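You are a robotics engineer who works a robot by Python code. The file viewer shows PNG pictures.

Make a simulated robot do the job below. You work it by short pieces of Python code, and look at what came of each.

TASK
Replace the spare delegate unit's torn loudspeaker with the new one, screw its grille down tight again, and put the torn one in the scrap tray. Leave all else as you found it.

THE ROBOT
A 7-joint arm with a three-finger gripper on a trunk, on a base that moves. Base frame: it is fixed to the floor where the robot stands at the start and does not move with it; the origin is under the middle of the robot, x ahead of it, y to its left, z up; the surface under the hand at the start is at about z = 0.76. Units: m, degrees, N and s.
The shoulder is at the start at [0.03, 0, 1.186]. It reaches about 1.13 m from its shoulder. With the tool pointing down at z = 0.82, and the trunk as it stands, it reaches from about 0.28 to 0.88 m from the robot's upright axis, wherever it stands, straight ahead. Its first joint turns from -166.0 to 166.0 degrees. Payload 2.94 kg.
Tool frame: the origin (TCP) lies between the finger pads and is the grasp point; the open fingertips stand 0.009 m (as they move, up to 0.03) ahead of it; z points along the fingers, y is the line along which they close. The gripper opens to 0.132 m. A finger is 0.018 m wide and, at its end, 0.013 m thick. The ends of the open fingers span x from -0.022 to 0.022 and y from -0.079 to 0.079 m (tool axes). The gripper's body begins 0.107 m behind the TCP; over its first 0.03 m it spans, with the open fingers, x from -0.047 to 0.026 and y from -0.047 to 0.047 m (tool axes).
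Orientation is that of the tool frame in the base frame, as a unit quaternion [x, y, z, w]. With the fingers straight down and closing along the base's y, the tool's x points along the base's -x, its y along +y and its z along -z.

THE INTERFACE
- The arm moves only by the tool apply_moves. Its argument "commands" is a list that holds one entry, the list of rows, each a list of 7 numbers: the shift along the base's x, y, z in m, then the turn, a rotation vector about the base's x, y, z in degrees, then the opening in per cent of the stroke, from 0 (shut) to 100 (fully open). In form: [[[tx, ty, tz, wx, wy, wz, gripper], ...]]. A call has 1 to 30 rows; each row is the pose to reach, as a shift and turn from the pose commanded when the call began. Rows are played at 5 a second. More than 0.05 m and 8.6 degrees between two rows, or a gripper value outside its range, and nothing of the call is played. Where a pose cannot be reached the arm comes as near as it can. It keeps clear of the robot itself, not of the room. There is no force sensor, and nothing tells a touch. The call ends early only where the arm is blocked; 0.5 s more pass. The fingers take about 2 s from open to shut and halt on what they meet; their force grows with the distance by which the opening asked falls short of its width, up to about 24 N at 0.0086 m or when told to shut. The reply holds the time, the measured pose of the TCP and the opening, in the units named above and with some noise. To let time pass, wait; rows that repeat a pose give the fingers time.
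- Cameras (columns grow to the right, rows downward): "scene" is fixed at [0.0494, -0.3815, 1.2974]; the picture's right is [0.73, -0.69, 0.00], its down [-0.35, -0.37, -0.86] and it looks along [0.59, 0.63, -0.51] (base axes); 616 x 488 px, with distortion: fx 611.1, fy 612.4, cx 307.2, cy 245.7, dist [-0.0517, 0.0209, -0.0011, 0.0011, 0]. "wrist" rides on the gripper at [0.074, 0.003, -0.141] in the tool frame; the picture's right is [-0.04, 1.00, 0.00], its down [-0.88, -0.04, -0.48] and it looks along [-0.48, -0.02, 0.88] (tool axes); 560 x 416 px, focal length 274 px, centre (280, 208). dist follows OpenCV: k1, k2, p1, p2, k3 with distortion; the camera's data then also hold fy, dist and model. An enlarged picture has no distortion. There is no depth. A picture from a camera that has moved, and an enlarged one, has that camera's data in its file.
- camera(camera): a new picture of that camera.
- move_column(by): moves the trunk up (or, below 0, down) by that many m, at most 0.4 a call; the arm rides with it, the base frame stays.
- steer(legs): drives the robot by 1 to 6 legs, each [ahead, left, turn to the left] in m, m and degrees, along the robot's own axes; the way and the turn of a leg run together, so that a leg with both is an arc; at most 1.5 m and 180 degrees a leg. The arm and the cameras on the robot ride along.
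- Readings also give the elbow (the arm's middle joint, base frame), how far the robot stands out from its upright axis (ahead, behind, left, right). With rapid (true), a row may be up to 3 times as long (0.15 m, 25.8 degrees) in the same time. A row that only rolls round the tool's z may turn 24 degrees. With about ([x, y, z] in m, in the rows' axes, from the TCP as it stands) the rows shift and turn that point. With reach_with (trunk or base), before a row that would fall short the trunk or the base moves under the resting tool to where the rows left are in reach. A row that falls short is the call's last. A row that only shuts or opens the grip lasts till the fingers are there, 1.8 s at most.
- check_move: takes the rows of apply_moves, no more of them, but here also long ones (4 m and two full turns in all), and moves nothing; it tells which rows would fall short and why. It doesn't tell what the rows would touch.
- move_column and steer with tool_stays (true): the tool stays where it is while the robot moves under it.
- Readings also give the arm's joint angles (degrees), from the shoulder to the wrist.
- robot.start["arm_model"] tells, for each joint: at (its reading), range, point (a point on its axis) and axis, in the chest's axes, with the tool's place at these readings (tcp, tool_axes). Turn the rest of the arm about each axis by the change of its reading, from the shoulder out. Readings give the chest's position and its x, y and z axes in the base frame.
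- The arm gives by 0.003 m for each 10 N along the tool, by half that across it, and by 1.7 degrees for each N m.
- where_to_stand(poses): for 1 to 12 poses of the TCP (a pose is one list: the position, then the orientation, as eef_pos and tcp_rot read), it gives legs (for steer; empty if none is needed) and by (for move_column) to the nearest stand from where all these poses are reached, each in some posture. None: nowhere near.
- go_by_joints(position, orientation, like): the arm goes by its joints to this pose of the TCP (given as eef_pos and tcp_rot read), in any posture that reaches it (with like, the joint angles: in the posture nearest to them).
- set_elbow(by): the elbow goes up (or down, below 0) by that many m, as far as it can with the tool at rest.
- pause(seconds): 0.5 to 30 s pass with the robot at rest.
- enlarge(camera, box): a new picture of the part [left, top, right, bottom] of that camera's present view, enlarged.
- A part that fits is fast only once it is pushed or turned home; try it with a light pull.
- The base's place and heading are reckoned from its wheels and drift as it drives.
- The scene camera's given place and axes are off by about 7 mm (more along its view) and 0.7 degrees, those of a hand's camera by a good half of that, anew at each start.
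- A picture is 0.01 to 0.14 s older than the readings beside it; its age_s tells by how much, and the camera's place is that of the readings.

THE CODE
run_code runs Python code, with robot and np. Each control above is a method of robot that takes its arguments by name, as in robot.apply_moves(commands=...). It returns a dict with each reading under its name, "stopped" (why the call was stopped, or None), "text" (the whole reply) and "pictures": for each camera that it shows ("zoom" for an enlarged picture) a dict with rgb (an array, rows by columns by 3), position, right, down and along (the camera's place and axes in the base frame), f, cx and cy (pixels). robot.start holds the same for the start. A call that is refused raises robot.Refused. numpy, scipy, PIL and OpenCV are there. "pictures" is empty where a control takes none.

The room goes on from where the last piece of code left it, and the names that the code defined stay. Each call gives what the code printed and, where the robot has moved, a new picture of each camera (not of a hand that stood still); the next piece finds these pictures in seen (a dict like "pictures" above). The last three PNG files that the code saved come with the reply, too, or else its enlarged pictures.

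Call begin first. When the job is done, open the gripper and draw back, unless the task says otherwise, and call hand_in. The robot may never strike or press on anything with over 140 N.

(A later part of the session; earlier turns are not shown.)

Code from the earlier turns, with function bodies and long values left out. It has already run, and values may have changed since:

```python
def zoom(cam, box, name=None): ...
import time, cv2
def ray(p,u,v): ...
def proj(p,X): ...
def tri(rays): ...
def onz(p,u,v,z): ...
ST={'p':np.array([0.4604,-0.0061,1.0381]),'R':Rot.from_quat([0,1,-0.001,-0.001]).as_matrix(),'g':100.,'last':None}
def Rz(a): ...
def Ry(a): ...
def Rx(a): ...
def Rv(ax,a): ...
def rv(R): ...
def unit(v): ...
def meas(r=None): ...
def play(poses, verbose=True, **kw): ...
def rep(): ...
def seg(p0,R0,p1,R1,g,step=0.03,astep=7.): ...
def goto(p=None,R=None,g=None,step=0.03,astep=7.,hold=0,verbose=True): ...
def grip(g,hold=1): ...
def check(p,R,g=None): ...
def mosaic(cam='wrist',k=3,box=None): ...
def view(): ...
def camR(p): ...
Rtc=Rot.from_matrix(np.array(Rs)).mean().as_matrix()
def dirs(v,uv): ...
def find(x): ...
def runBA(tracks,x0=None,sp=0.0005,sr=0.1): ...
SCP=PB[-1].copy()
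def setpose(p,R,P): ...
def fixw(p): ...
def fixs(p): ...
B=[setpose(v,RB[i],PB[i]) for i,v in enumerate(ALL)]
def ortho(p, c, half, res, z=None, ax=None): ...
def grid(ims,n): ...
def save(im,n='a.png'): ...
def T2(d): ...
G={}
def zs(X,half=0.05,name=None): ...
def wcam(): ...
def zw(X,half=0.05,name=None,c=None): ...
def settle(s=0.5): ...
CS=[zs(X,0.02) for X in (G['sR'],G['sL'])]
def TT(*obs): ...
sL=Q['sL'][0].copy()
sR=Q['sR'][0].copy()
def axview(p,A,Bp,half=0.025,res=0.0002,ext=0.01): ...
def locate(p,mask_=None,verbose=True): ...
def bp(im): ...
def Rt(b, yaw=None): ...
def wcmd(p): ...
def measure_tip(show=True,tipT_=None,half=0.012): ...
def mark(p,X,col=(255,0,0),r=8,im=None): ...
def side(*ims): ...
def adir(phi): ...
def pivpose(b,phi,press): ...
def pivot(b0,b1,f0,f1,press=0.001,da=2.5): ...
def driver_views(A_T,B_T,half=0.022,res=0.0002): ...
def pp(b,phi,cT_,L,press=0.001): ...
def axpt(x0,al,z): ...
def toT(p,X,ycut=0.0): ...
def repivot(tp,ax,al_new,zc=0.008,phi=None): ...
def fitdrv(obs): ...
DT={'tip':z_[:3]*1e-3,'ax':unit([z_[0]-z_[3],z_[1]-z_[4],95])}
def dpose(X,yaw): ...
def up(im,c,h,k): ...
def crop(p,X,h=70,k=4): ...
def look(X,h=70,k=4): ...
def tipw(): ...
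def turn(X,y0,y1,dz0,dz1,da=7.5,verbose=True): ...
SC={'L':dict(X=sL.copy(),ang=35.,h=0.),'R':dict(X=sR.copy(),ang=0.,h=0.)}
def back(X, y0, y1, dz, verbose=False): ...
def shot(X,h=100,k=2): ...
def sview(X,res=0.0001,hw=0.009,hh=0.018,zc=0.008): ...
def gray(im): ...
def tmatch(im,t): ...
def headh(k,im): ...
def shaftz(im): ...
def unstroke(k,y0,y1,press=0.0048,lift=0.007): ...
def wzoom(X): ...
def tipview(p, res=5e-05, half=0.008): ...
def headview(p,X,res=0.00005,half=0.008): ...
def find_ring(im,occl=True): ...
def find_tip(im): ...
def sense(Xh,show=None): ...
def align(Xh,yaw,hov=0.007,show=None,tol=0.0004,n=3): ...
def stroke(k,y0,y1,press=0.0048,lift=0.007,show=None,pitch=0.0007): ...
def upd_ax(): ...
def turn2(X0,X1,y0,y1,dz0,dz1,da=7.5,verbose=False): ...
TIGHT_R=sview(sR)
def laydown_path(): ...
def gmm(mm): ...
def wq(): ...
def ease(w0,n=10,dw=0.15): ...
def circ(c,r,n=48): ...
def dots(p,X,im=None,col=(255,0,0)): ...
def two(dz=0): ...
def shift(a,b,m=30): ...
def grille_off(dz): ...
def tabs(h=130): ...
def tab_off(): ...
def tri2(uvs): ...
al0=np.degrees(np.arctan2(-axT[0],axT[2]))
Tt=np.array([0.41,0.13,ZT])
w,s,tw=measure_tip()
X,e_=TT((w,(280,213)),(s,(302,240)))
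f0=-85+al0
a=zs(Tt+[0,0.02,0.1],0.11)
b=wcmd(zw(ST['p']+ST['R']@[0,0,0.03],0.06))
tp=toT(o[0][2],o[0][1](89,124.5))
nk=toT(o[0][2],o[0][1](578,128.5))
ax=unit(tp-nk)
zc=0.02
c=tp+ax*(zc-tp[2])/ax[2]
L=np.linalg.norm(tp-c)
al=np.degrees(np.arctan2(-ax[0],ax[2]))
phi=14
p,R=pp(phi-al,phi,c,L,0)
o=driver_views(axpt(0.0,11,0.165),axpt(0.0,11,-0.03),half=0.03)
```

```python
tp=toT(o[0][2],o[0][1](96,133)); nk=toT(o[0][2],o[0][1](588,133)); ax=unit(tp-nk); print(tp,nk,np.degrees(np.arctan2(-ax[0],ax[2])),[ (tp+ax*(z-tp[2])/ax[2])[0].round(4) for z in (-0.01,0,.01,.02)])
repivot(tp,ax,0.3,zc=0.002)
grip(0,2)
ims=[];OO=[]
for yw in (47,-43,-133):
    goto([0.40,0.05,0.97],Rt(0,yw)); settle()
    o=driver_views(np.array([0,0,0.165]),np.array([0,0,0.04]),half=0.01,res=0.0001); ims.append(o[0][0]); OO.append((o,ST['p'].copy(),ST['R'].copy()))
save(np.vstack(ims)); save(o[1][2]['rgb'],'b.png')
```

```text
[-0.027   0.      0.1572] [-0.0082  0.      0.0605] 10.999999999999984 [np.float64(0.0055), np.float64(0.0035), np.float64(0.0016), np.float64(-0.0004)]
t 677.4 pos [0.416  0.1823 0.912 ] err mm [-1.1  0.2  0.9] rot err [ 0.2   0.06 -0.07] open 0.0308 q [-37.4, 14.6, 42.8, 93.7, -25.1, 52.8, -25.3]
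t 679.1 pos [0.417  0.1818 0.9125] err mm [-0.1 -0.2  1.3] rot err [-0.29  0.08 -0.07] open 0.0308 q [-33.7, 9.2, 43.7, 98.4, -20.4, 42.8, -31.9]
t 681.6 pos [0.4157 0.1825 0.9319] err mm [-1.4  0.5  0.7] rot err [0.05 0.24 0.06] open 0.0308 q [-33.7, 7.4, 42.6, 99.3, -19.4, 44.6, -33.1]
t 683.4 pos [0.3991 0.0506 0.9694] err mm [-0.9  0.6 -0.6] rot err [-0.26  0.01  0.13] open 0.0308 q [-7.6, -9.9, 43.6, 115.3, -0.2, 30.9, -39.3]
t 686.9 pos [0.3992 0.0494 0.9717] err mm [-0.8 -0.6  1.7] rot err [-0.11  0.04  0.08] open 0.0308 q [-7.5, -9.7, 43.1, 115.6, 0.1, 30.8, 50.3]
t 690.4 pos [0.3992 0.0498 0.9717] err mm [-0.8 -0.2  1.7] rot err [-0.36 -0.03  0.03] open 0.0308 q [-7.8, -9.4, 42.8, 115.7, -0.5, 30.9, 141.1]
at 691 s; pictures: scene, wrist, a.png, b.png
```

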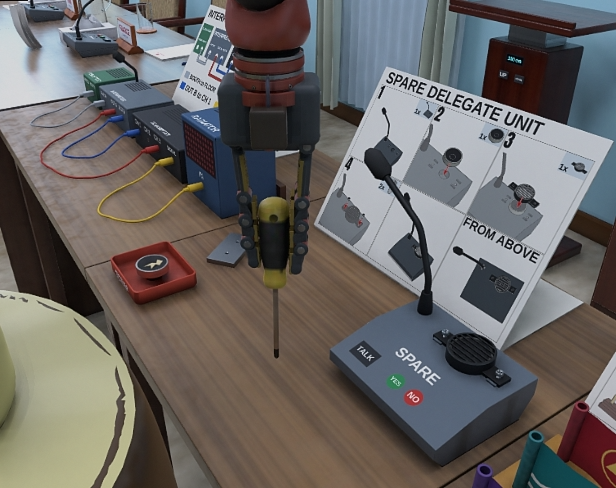

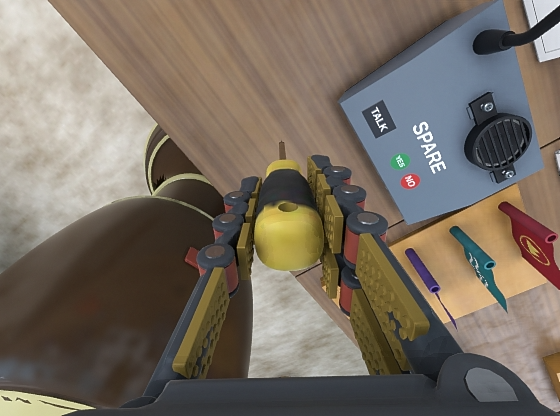

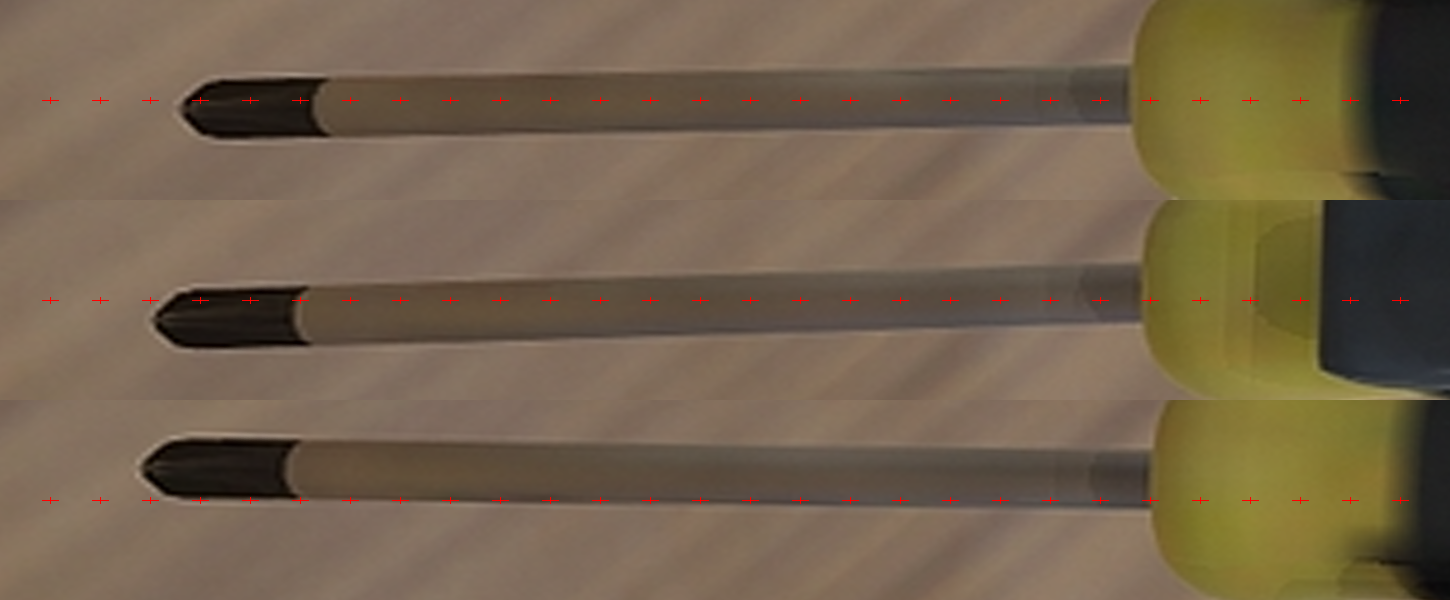

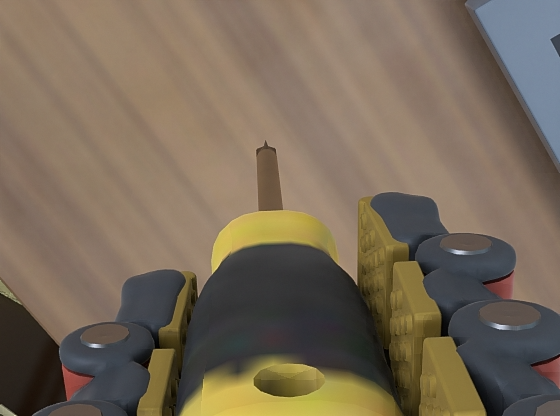

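```python
obs=[]
for (o_,p_,R_),(u,v),v2 in zip(OO,((182,109),(153,320-200),(141,468-400)),(95,93,79)):
    cam=o_[0][2]; obs.append((cam['position'],o_[0][1](u,v),o_[0][1](1120,v2),p_,R_))
z_,e_=fitdrv(obs); print(z_,e_)
t_=z_[:3]*1e-3; a_=unit([z_[0]-z_[3],z_[1]-z_[4],95]); DT['grip']=t_-a_*t_[2]/a_[2]; DT['tip']=t_+[0.0012,0,0]; upd_ax(); DT['bias']=np.array([0.0012,0,0]); print(DT)
a=tipview(wzoom(tipw())); u,v,q=find_tip(a); print(-(v-160)*0.05,(u-160)*0.05,q); DT['tip'][:2]=[-(v-160)*5e-5,(u-160)*5e-5]; upd_ax()
def cross_angle(b,u,v):
    g=cv2.GaussianBlur(np.log(gray(b)+20),(0,0),1.5); gx=cv2.Sobel(g,cv2.CV_32F,1,0); gy=cv2.Sobel(g,cv2.CV_32F,0,1)
    yy,xx=np.mgrid[:g.shape[0],:g.shape[1]]; m=np.hypot(xx-u,yy-(v-6))<42
    zc_=((gx+1j*gy)**4/(np.hypot(gx,gy)**2+1e-9))[m].sum(); return -np.degrees(np.angle(zc_))/4   # +: cross is anticlockwise of the tool
def read_cross(k,yaw):
    Xh=SC[k]['X']+[0,0,SC[k]['h']]
    goto(*dpose(Xh+[0,0,0.028],yaw),hold=1,verbose=False); b,_,_=headview(wzoom(Xh),Xh); u,v,q=find_ring(b,False)
    ca=cross_angle(b,u,v); print(k,'ring',u,v,round(float(q),2),'cross',round(ca,1)); return ca,b
goto([0.42,0.0,1.03],Rt(0,-60),verbose=False); goto([0.50,-0.06,1.03],Rt(0,30),verbose=False); goto(*dpose(sL+[0,0,0.045],114.85))
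SC['L'].update(h=0.0032,yaw=114.85,off={}); SC['R'].update(h=0.0032,yaw=114.85,off={})
cR,bR=read_cross('R',114.85); cL,bL=read_cross('L',114.85)
save(cv2.resize(np.hstack([a,bR,bL]),None,fx=1.5,fy=1.5))
```

```text
[ -2.8623  -1.7632 158.6291  -0.5029  -0.7807  -1.1279] 0.44348031632487905
{'tip': array([-0.0017, -0.0018,  0.1586]), 'ax': array([-0.0242, -0.0103,  0.9997]), 'bias': array([0.0012, 0.    , 0.    ]), 'grip': array([ 0.0011, -0.0001,  0.    ])}
-2.875 -1.225 0.9704676
t 699.7 pos [ 0.5644 -0.067   1.0294] err mm [-1.  -1.1  0.2] rot err [0.27 0.32 0.21] open 0.0308 q [6.4, 7.4, 32.7, 93.6, -2.2, 45.8, -119.8]
R ring 138.5 140.5 0.6 cross 8.4
L ring 152.5 123.5 0.84 cross -0.1
at 702 s; pictures: scene, wrist, a.png
```

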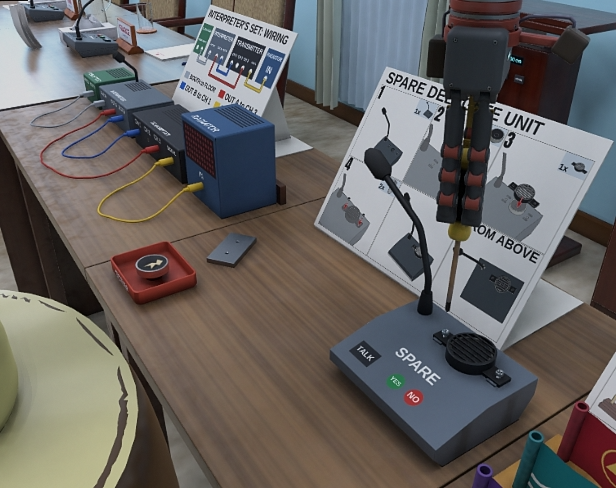

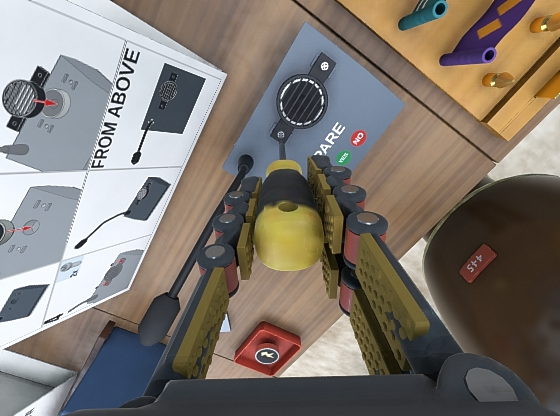

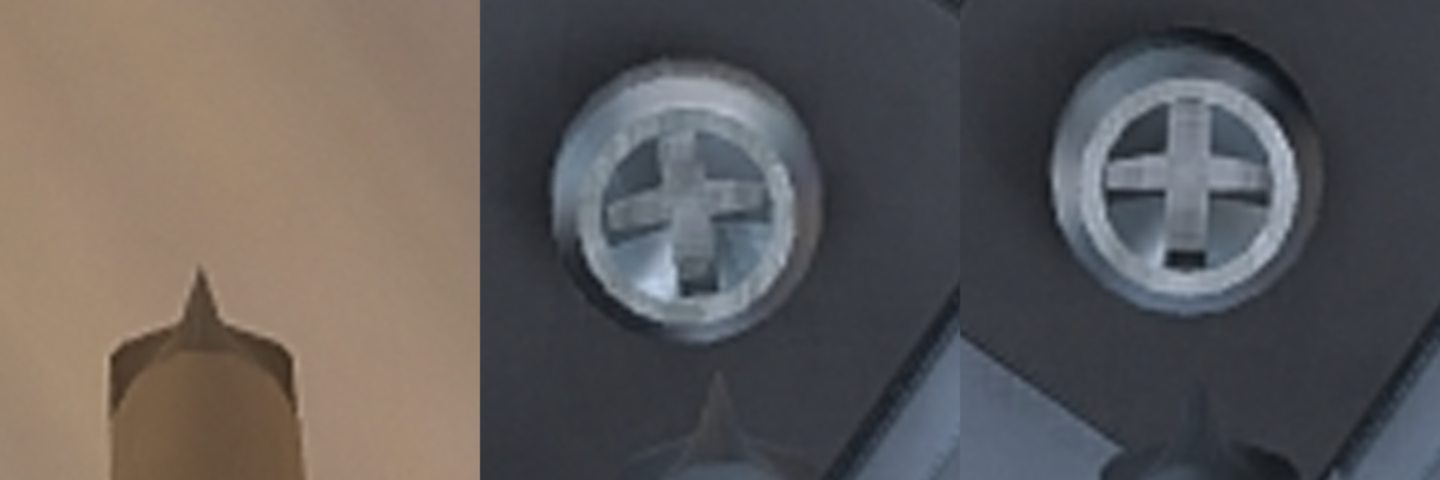

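```python
DT['bias']=np.array([0.0003,0,0])
SC['L']['h']=0.0033; SC['L']['ang']=0.
goto(*dpose(sL+[-0.0,-0.001,0.0033+0.007],114.85),step=0.008,hold=1)
sh=[]; ok,im=stroke('L',114.85,-155.15,pitch=0.0008,press=0.005,show=sh); save(np.hstack(im)); save(np.hstack(sh),'b.png')
```

```text
t 702.9 pos [ 0.5645 -0.0677  0.9955] err mm [-0.9 -0.8  1. ] rot err [0.27 0.31 0.05] open 0.0308 q [6.5, 9.5, 34.4, 93.6, -2.4, 42.0, -119.6]
  align d [ 1.44 -0.73] tip [-3.18 -1.28] q 0.69 0.58
  align d [-0.57 -0.32] tip [-3.12 -1.32] q 0.88 0.57
  align d [0.16 0.24] tip [-3.12 -1.38] q 0.73 0.54
L ang -270.0 seat -3.2 end seat -3.6 err [-1.2 -1.   2.2] head 2.50 lat -0.20 q 0.88
at 716 s; pictures: scene, wrist, a.png, b.png
```

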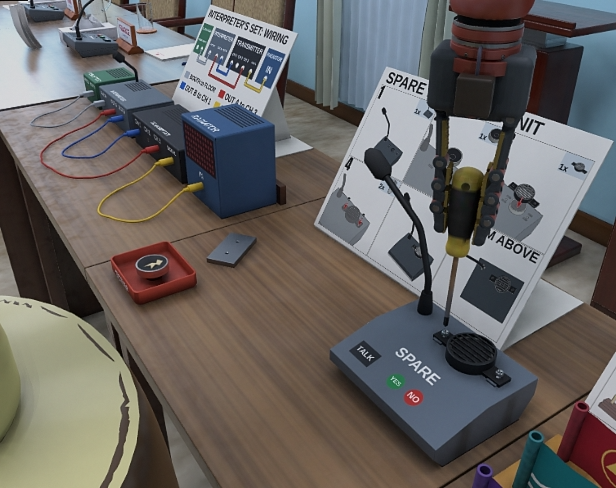

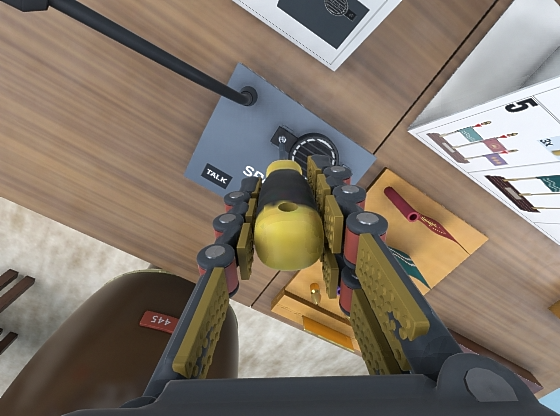

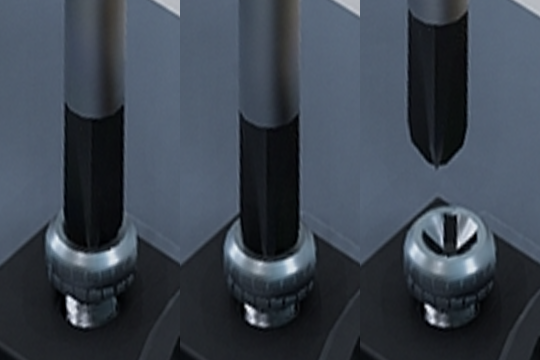

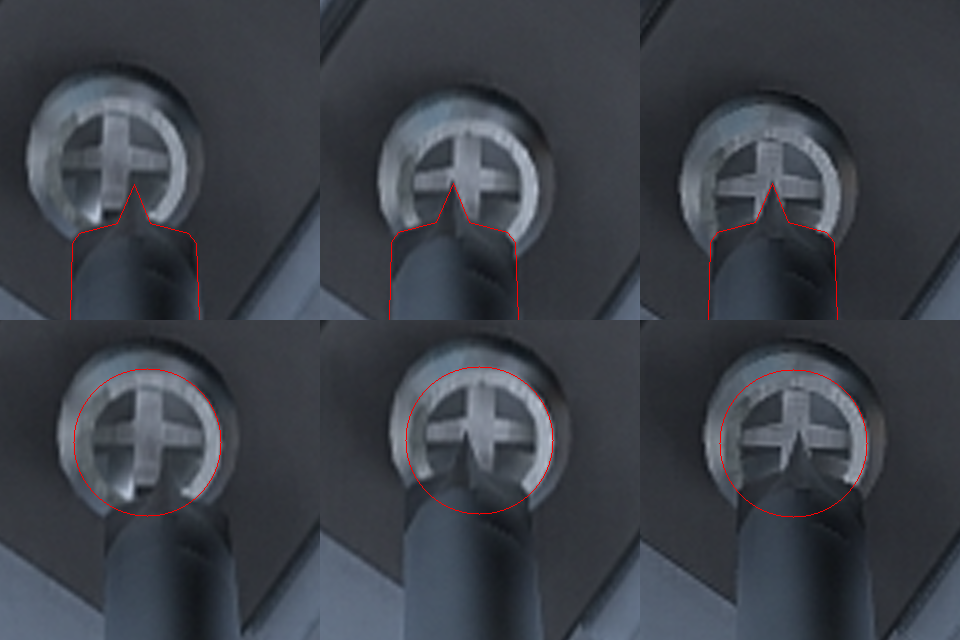

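```python
ims=[]
for i in range(3):
    ok,im=stroke('L',114.85,-155.15,pitch=0.0008,press=0.005); ims.append(im[-1]); upd_ax()
    if not ok: break
if ok:
    goto(*dpose(sL+[0,0,0.03],-155.15),verbose=False); back(sL,-155.15,123.0,0.03)
    goto(*dpose(sR+[0,0,0.03],123.0),verbose=False); goto(*dpose(sR+[0,0,0.0102],123.0),step=0.01,hold=1)
    SC['R'].update(yaw=123.0,ang=0.,h=0.0032)
    ok,im=stroke('R',123.0,-155.15,pitch=0.0008,press=0.0052); ims+=im
save(np.hstack(ims))
```

```text
align d [-0.93 -0.37] tip [-3.38 -1.38] q 0.90 0.57
  align d [0.03 0.18] tip [-3.38 -1.38] q 0.77 0.53
L ang -540.0 seat -3.4 end seat -3.3 err [-0.2 -0.3  3.1] head 1.90 lat -0.20 q 0.87
  align d [ 0.23 -0.61] tip [-3.72 -1.48] q 0.77 0.53
  align d [ 0.49 -0.22] tip [-3.72 -1.38] q 0.72 0.57
  align d [-0.07 -0.09] tip [-3.72 -1.48] q 0.84 0.54
L ang -810.0 seat -3.4 end seat -3.3 err [ 0.2 -0.2  3.9] head 1.30 lat -0.20 q 0.90
  align d [-0.01  0.38] tip [-3.93 -1.42] q 0.76 0.56
L ang -1080.0 seat -3.4 end seat -3.4 err [ 0.1 -0.7  3.2] head 0.80 lat -0.20 q 0.93
t 772.5 pos [ 0.5486 -0.1492  0.9951] err mm [-1.3  1.6  0.7] rot err [-0.06  0.42  0.02] open 0.0308 q [15.3, 8.9, 34.3, 93.7, -2.8, 42.0, -136.2]
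  align d [ 1.67 -3.54] tip [-4.23 -1.48] q 0.64 0.50
  align d [-0.39  0.7 ] tip [-3.72 -1.48] q 0.72 0.54
  align d [0.01 0.07] tip [-4.18 -1.52] q 0.65 0.55
R ang -278.15 seat -3.9 end seat -3.8 err [-0.1 -0.4  2.3] head 2.48 lat -0.20 q 0.89
at 785 s; pictures: scene, wrist, a.png
```

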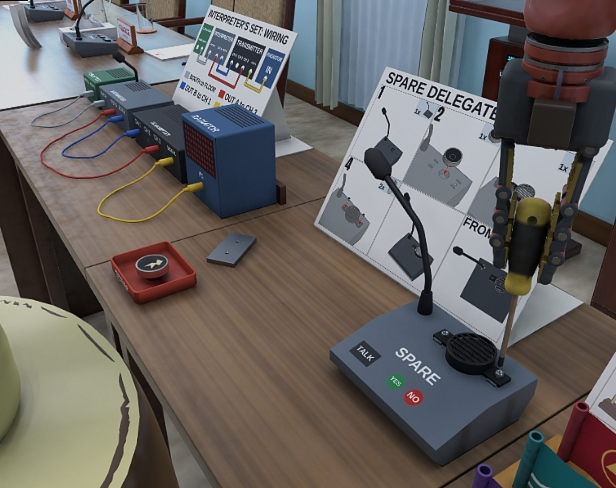

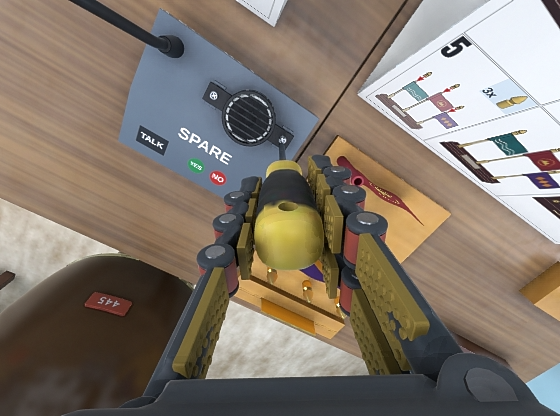

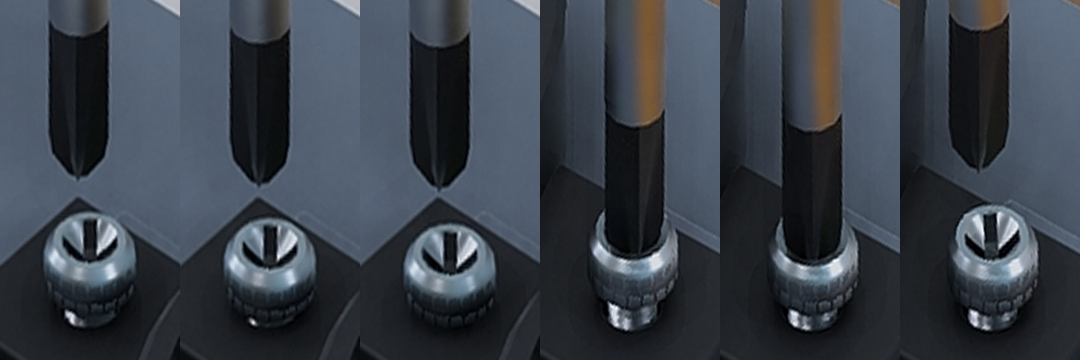

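```python
DT['bias']=np.array([-0.001,0,0]); SC['R']['off'][115]=SC['R']['off'][123]
ims=[]
for i in range(3):
    ok,im=stroke('R',114.85,-155.15,pitch=0.0008,press=0.0054); ims.append(im[-1]); upd_ax()
    if not ok: break
save(np.hstack(ims+[TIGHT_R]))
```

```text
align d [-0.04 -0.5 ] tip [-4.47 -1.52] q 0.67 0.52
  align d [-0.28 -0.35] tip [-4.53 -1.52] q 0.73 0.50
  align d [0.31 0.04] tip [-4.53 -1.52] q 0.68 0.49
R ang -548.15 seat -3.8 end seat -3.8 err [0.7 0.8 3.3] head 1.88 lat -0.20 q 0.90
  align d [-1.53  1.05] tip [-3.88 -1.28] q 0.71 0.48
  align d [ 0.76 -0.09] tip [-3.82 -1.32] q 0.63 0.55
  align d [-0.03 -0.29] tip [-4.03 -1.38] q 0.61 0.50
R ang -818.15 seat -3.8 end seat -3.9 err [-1.5 -0.3  3.4] head 1.28 lat -0.20 q 0.91
  align d [ 0.29 -0.14] tip [-3.42 -1.52] q 0.56 0.63
R ang -1088.15 seat -3.8 end seat -3.9 err [-0.9  0.6  2.3] head 0.68 lat -0.20 q 0.90
at 834 s; pictures: scene, wrist, a.png
```

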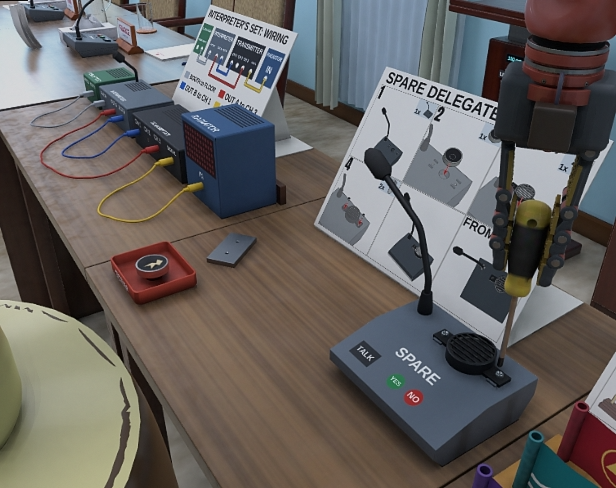

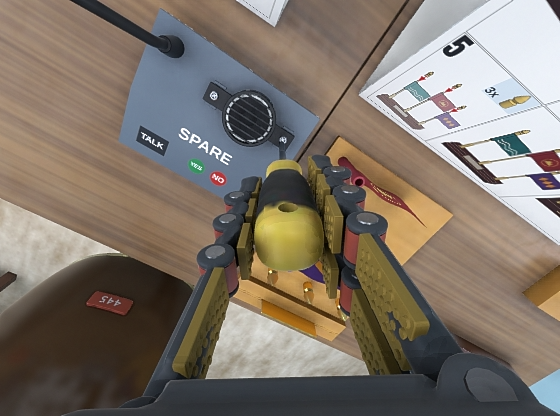

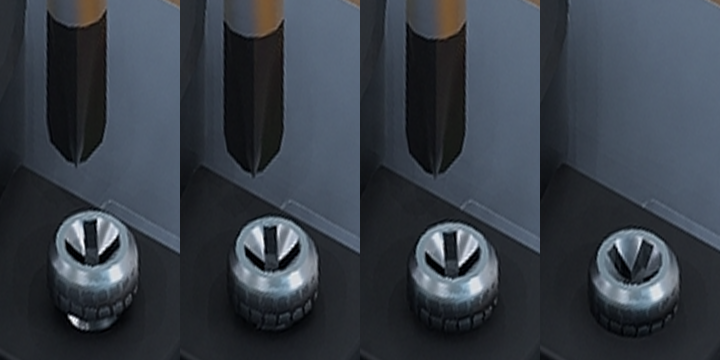

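```python
ok,im=stroke('R',114.85,-65.15,pitch=0.0008,press=0.0054); upd_ax(); DT['bias']=np.array([-0.0003,0,0])
def engage(k,y0,press):
    S=SC[k]; X=S['X']; h=S['h']; H=np.array([0,0,h])
    if abs(S['yaw']-y0)>0.1: back(X+S['off'].get(115,0)*0.5,S['yaw'],y0,h+0.007)
    S['yaw']=y0; aim=align(X+H,y0)-H; S['aim']=aim
    goto(*dpose(aim+[0,0,h+0.001],y0),step=0.003,verbose=False)
    goto(*dpose(aim+[0,0,h-press],y0),step=0.002,hold=2,verbose=False); z=shaftz(sview(X))-h; print('seat',round(z*1e3,1)); return z<-0.002
def yawerr():
    c=robot.camera(camera='wrist')['pictures']['wrist']; return rv(camR(c)@Rtc.T@ST['R'].T)[2]
def creep(k,n,dy,press,lim=0.9):
    S=SC[k]; ims=[]
    for i in range(n):
        y=S['yaw']-dy; S['yaw']=y; S['ang']-=dy; S['h']=max(0,S['h']-dy/360*0.0008)
        S['aim']=S['aim']+(S['X']-S['aim'])*min(1,dy/120)
        goto(*dpose(S['aim']+[0,0,S['h']-press],y),astep=4,hold=1,verbose=False)
        ye=yawerr(); p=wzoom(S['X']); a=tipview(p,half=0.009)[60:,30:330]; sv=sview(S['X'])
        er=(meas()[0]-ST['p'])*1e3; print('yaw %.1f ang %.0f yawerr %.2f err'%(y,S['ang'],ye),er.round(1),'seat %.1f'%(shaftz(sv)*1e3),'open',ST['last']['opening'])
        ims.append(np.vstack([a,np.pad(sv[100:],((0,0),(60,60),(0,0)))]))
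        if ye>lim: break
    return ims
if engage('R',24.85,0.0068):
    ims=creep('R',3,30,0.0068,0.6)+creep('R',3,10,0.0068,0.6); save(np.hstack(ims))
```

```text
align d [-0.28  0.97] tip [-2.43 -1.22] q 0.75 0.58
  align d [ 0.3  -0.52] tip [-2.72 -1.32] q 0.64 0.62
  align d [0.12 0.11] tip [-2.82 -1.32] q 0.64 0.60
R ang -1268.15 seat -3.8 end seat -3.7 err [-0.9  1.5  3.7] head 0.28 lat -0.20 q 0.91
  align d [-0.11  0.27] tip [-2.58 -1.13] q 0.64 0.72
seat -3.6
yaw -5.1 ang -1298 yawerr 0.22 err [-1.   1.5  4.5] seat -3.4 open 0.0308
yaw -35.1 ang -1328 yawerr 0.06 err [0.2 1.1 4.4] seat -3.4 open 0.0308
yaw -65.2 ang -1358 yawerr 0.14 err [0.1 1.5 4.8] seat -3.5 open 0.0308
yaw -75.2 ang -1368 yawerr -0.13 err [-0.4  0.5  3.9] seat -3.6 open 0.0308
yaw -85.2 ang -1378 yawerr 0.09 err [-0.5  0.5  4. ] seat -3.6 open 0.0308
yaw -95.2 ang -1388 yawerr 0.25 err [0.  0.6 4. ] seat -3.6 open 0.0308
at 861 s; pictures: scene, wrist, a.png
```

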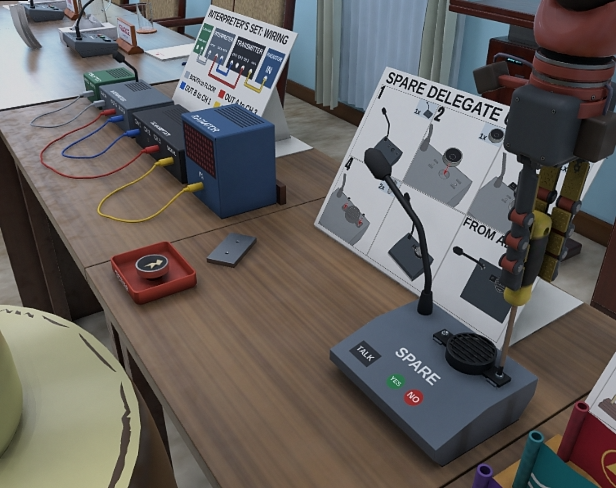

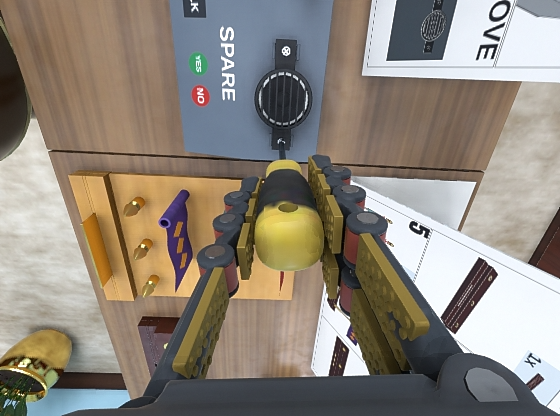

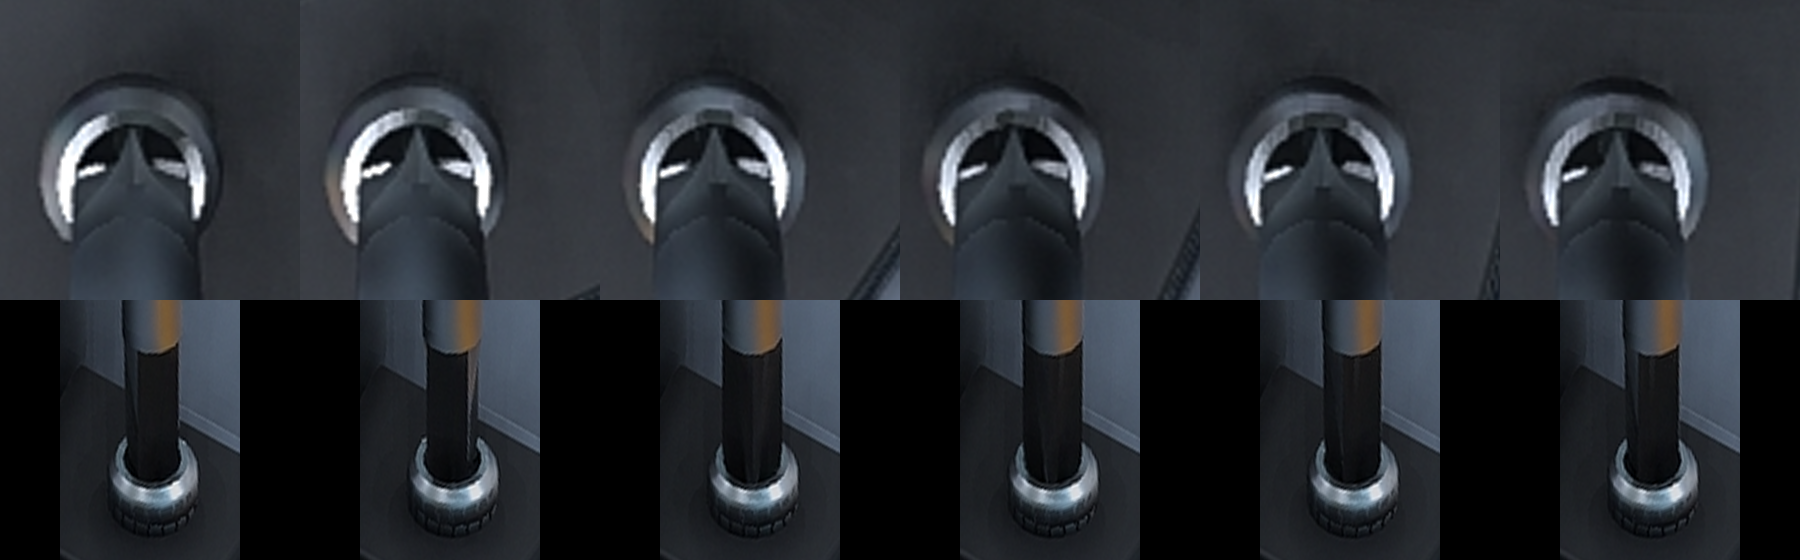

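```python
ims=creep('R',6,7,0.0068,0.65); save(np.hstack(ims))
```

```text
yaw -102.2 ang -1395 yawerr -0.14 err [-0.1 -0.5  4.7] seat -3.6 open 0.0308
yaw -109.2 ang -1402 yawerr 0.12 err [0.7 0.9 3.9] seat -3.7 open 0.0308
yaw -116.2 ang -1409 yawerr 0.27 err [0.3 1.2 5.3] seat -3.7 open 0.0308
yaw -123.2 ang -1416 yawerr -0.02 err [0.1 0.8 5.3] seat -3.7 open 0.0308
yaw -130.2 ang -1423 yawerr -0.02 err [0.4 0.9 5.2] seat -3.7 open 0.0308
yaw -137.2 ang -1430 yawerr 0.22 err [0.6 0.9 5.2] seat -3.7 open 0.0308
at 866 s; pictures: scene, wrist, a.png
```

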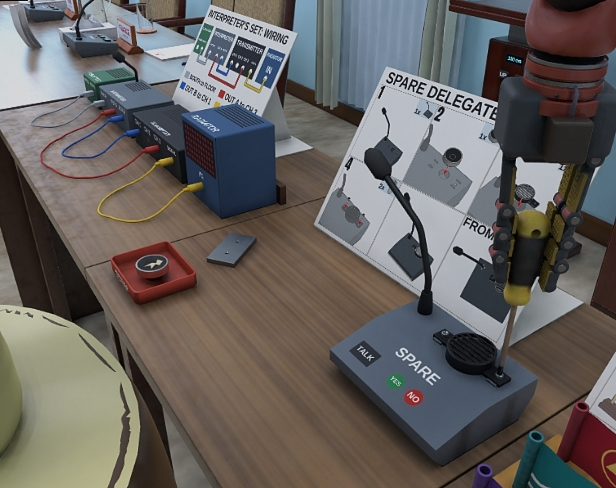

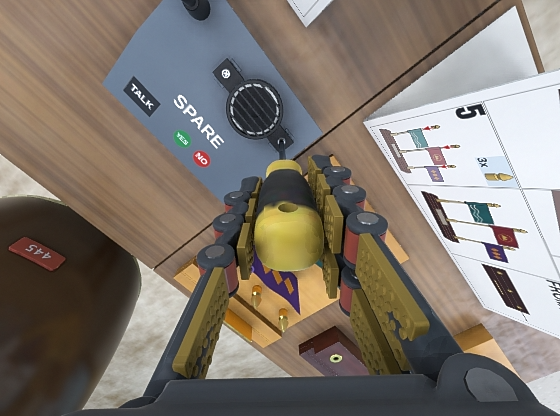

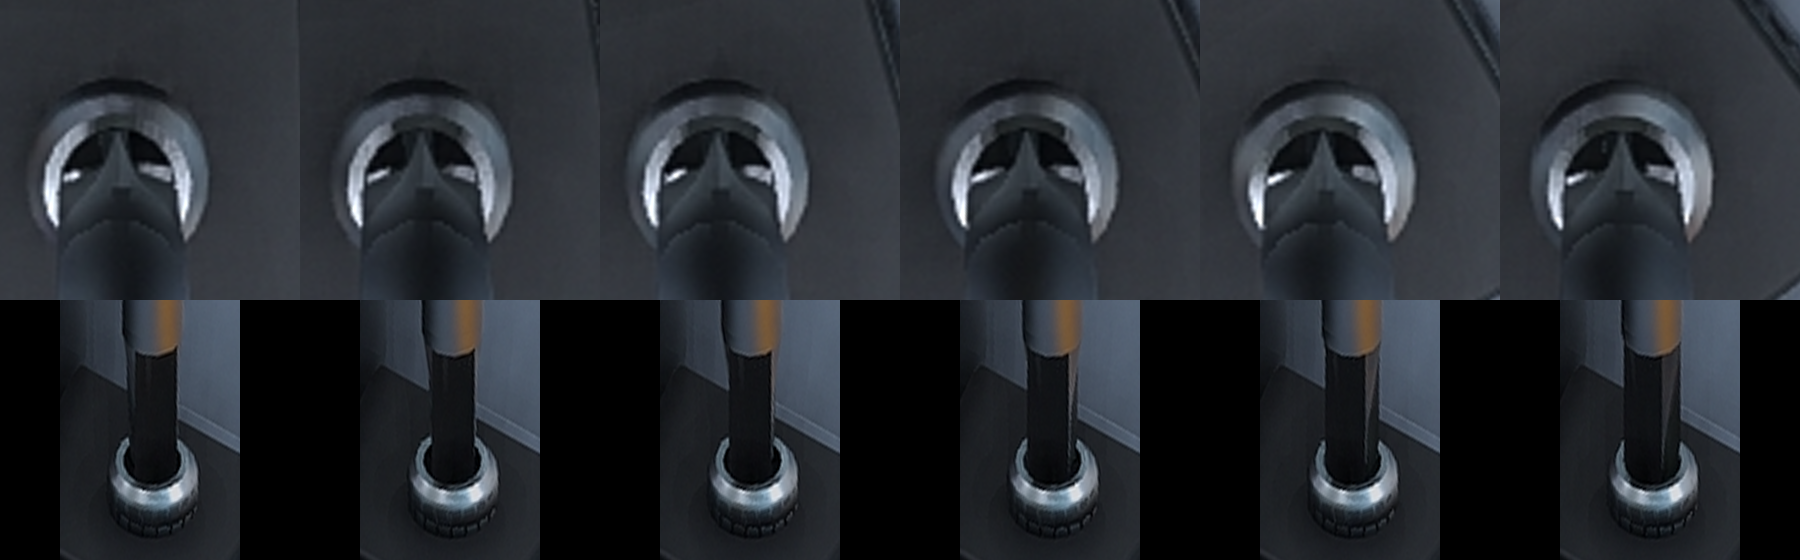

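```python
ims=creep('R',6,6,0.0068,0.65); save(np.hstack(ims))
```

```text
yaw -143.2 ang -1436 yawerr 0.16 err [0.6 0.  4.6] seat -3.7 open 0.0308
yaw -149.2 ang -1442 yawerr -0.12 err [0.5 0.1 4.6] seat -3.7 open 0.0308
yaw -155.2 ang -1448 yawerr 0.14 err [-0.3 -0.2  5. ] seat -3.8 open 0.0308
yaw -161.2 ang -1454 yawerr -0.04 err [-0.3 -0.5  5. ] seat -3.8 open 0.0308
yaw -167.2 ang -1460 yawerr 0.20 err [-0.3 -0.5  5. ] seat -3.8 open 0.0308
yaw -173.2 ang -1466 yawerr -0.09 err [-0.5  0.9  3.3] seat -3.7 open 0.0308
at 871 s; pictures: scene, wrist, a.png
```

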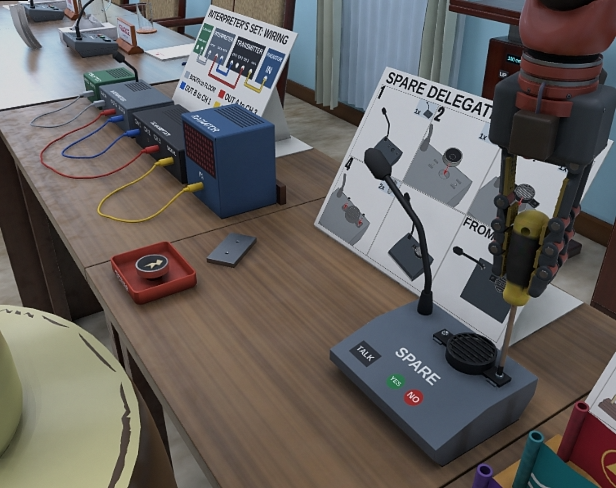

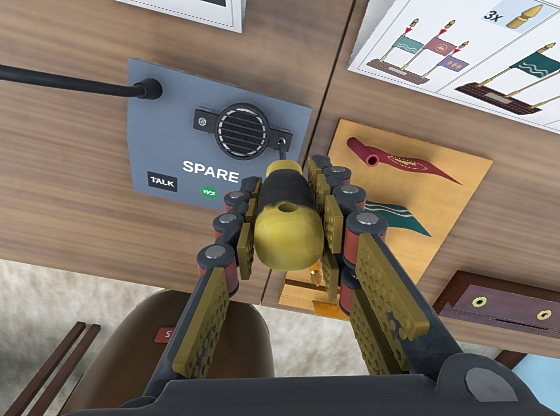

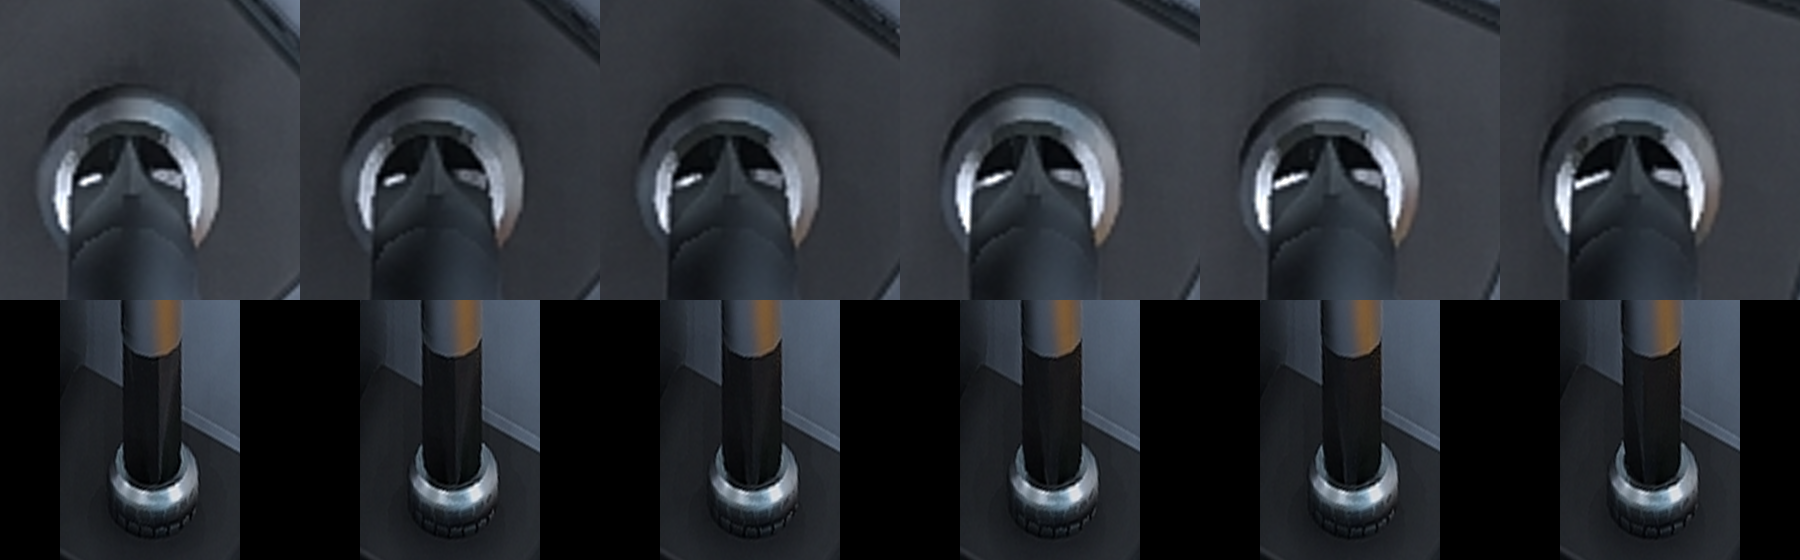

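```python
S=SC['R']; goto(*dpose(S['aim']+[0,0,0.008],S['yaw']),step=0.003,hold=1,verbose=False); ic=sview(sR,res=0.00004,hw=0.008,hh=0.008,zc=-0.002)
v=sR-SCP; r_=unit([v[1],-v[0],0]); ref=ortho(CS[0],sR+[0,0,-0.002],(0.008,0.008),0.00004,ax=(r_,np.array([0,0,-1.])))
save(np.hstack([ic,ref,ic//2+ref//2]),'b.png')
if engage('R',S['yaw']+180,0.0068):
    ims=creep('R',6,8,0.0068,0.6); save(np.hstack(ims))
```

```text
align d [-1.22  0.31] tip [-2.43 -1.13] q 0.70 0.84
  align d [ 0.92 -0.54] tip [-2.43 -1.13] q 0.77 0.80
  align d [-0.62  0.58] tip [-2.38 -1.13] q 0.73 0.71
seat -4.4
yaw -1.2 ang -1474 yawerr 0.12 err [0.7 0.6 4.9] seat -4.4 open 0.0308
yaw -9.2 ang -1482 yawerr 0.28 err [0.4 0.7 4.9] seat -4.4 open 0.0308
yaw -17.2 ang -1490 yawerr 0.26 err [-0.3  1.1  3.7] seat -4.5 open 0.0308
yaw -25.2 ang -1498 yawerr -0.10 err [-0.1  1.2  3.6] seat -4.4 open 0.0308
yaw -33.2 ang -1506 yawerr 0.37 err [1.6 1.4 3.6] seat -4.5 open 0.0308
yaw -41.2 ang -1514 yawerr 0.35 err [1.8 1.4 3.6] seat -4.5 open 0.0308
at 885 s; pictures: scene, wrist, b.png, a.png
```

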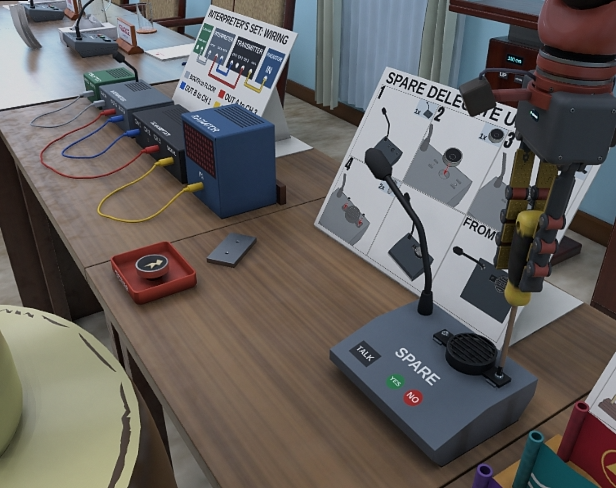

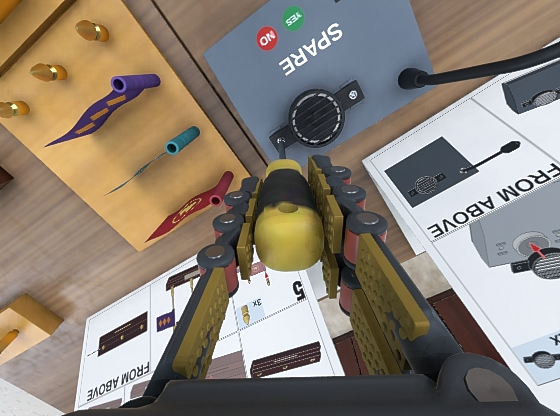

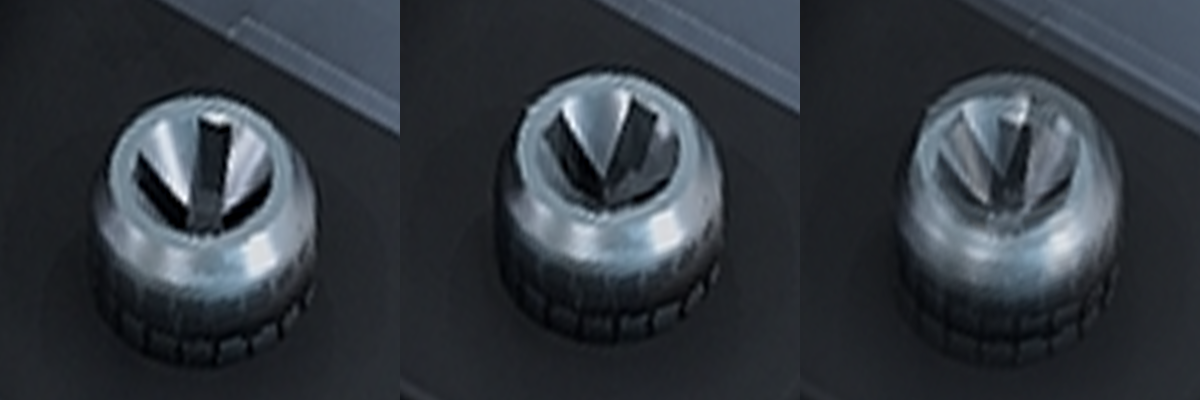

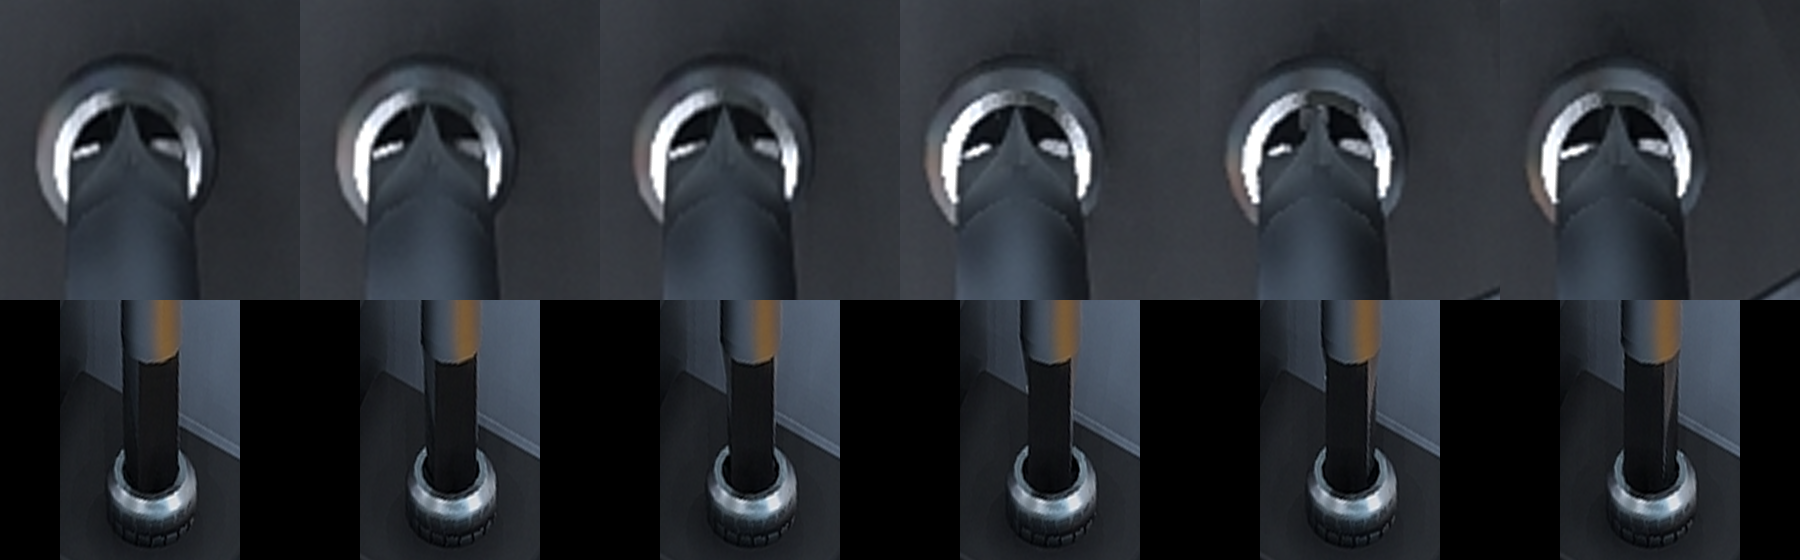

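```python
def unit_pose(show=None):
    s=zs([0.51,-0.07,0.81],0.085); out=[]; ims=[]
    for nm,c0,hw in (('talk',[0.487,-0.010,0.806],0.022),('no',[0.470,-0.096,0.806],0.016),('BR',[0.583,-0.178,0.8165],0.014),('FR',[0.437,-0.152,0.7965],0.014),('FL',[0.4676,0.028,0.7965],0.014)):
        a=ortho(s,c0,hw,0.0002); b=ortho(B[12],c0,hw,0.0002); sh_,mx=shift(a,b,25); out.append((nm,(-sh_[::-1]*0.2).round(1).tolist(),round(mx,2))); ims.append(cv2.resize(a//2+b//2,(250,250)))
    print(out)
    if show: save(np.hstack(ims),show)
    return s
s=unit_pose('b.png')
n0=zs(G['sR'],0.02); save(side(n0['rgb'],n0['rgb']//2+CS[0]['rgb']//2))
```

```text
[('talk', [-0.2, 0.2], 0.98), ('no', [-0.8, 0.2], 0.99), ('BR', [5.0, 5.0], 0.0), ('FR', [5.0, 5.0], 0.52), ('FL', [-1.2, -5.0], 0.77)]
at 885 s; pictures: b.png, a.png
```

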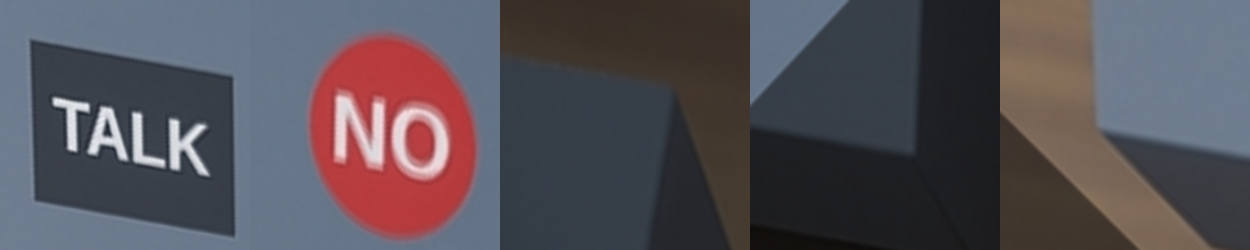

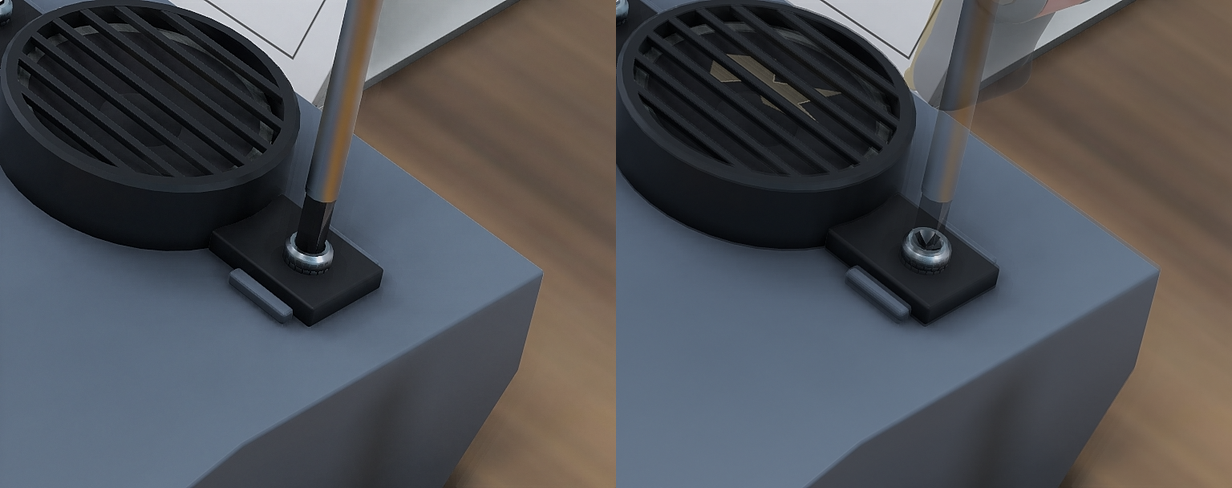

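```python
def handle_img(): return robot.enlarge(camera='wrist',box=[241,175,335,245])['pictures']['zoom']['rgb']
def holepos(im):
    g=cv2.GaussianBlur(gray(im),(0,0),1.2); t=HOLE; r=cv2.matchTemplate(g,t,cv2.TM_CCOEFF_NORMED); _,mx,_,(c,r_)=cv2.minMaxLoc(r)
    dx=(r[r_,c-1]-r[r_,c+1])/(2*(r[r_,c-1]-2*r[r_,c]+r[r_,c+1])); return round(c+dx-205,1),r_-160,round(mx,2)
H0=handle_img(); HOLE=cv2.GaussianBlur(gray(H0),(0,0),1.2)[160:240,205:355]
def creep(k,n,dy,press,lim=0.9,twist=14):
    S=SC[k]; ims=[]
    for i in range(n):
        y=S['yaw']-dy; S['yaw']=y; S['ang']-=dy; S['h']=max(0,S['h']-dy/360*0.0008)
        S['aim']=S['aim']+(S['X']-S['aim'])*min(1,dy/120)
        goto(*dpose(S['aim']+[0,0,S['h']-press],y),astep=4,hold=1,verbose=False)
        ye=yawerr(); p=wzoom(S['X']); a=tipview(p,half=0.009)[60:,30:330]; sv=sview(S['X']); hp=holepos(handle_img())
        er=(meas()[0]-ST['p'])*1e3; print('yaw %.1f ang %.0f yawerr %.2f err'%(y,S['ang'],ye),er.round(1),'seat %.1f'%(shaftz(sv)*1e3),'open',ST['last']['opening'],'hole',hp)
        ims.append(np.vstack([a,np.pad(sv[100:],((0,0),(60,60),(0,0)))]))
        if ye>lim or abs(hp[0])>twist: break
    return ims
SC['R']['X']=sR+[-0.001,-0.0002,0]
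ims=creep('R',6,8,0.0068,0.65); save(np.hstack(ims)); save(side(H0,handle_img()),'b.png')
```

```text
yaw -49.2 ang -1522 yawerr 0.20 err [0.6 1.6 4.2] seat -3.7 open 0.0308 hole (np.float32(-0.4), 0, 1.0)
yaw -57.2 ang -1530 yawerr 0.12 err [0.4 1.8 4.2] seat -3.7 open 0.0308 hole (np.float32(0.4), -1, 0.99)
yaw -65.2 ang -1538 yawerr 0.54 err [0.6 0.1 4.1] seat -3.7 open 0.0308 hole (np.float32(0.1), -1, 0.97)
yaw -73.2 ang -1546 yawerr 0.55 err [0.5 0.4 4.1] seat -3.8 open 0.0308 hole (np.float32(0.4), -2, 0.97)
yaw -81.2 ang -1554 yawerr 0.53 err [ 1.  -0.1  4.2] seat -3.8 open 0.0308 hole (np.float32(0.5), -2, 0.94)
yaw -89.2 ang -1562 yawerr 0.39 err [0.4 0.2 5.4] seat -3.7 open 0.0308 hole (np.float32(-0.3), -2, 0.92)
at 890 s; pictures: scene, wrist, a.png, b.png
```

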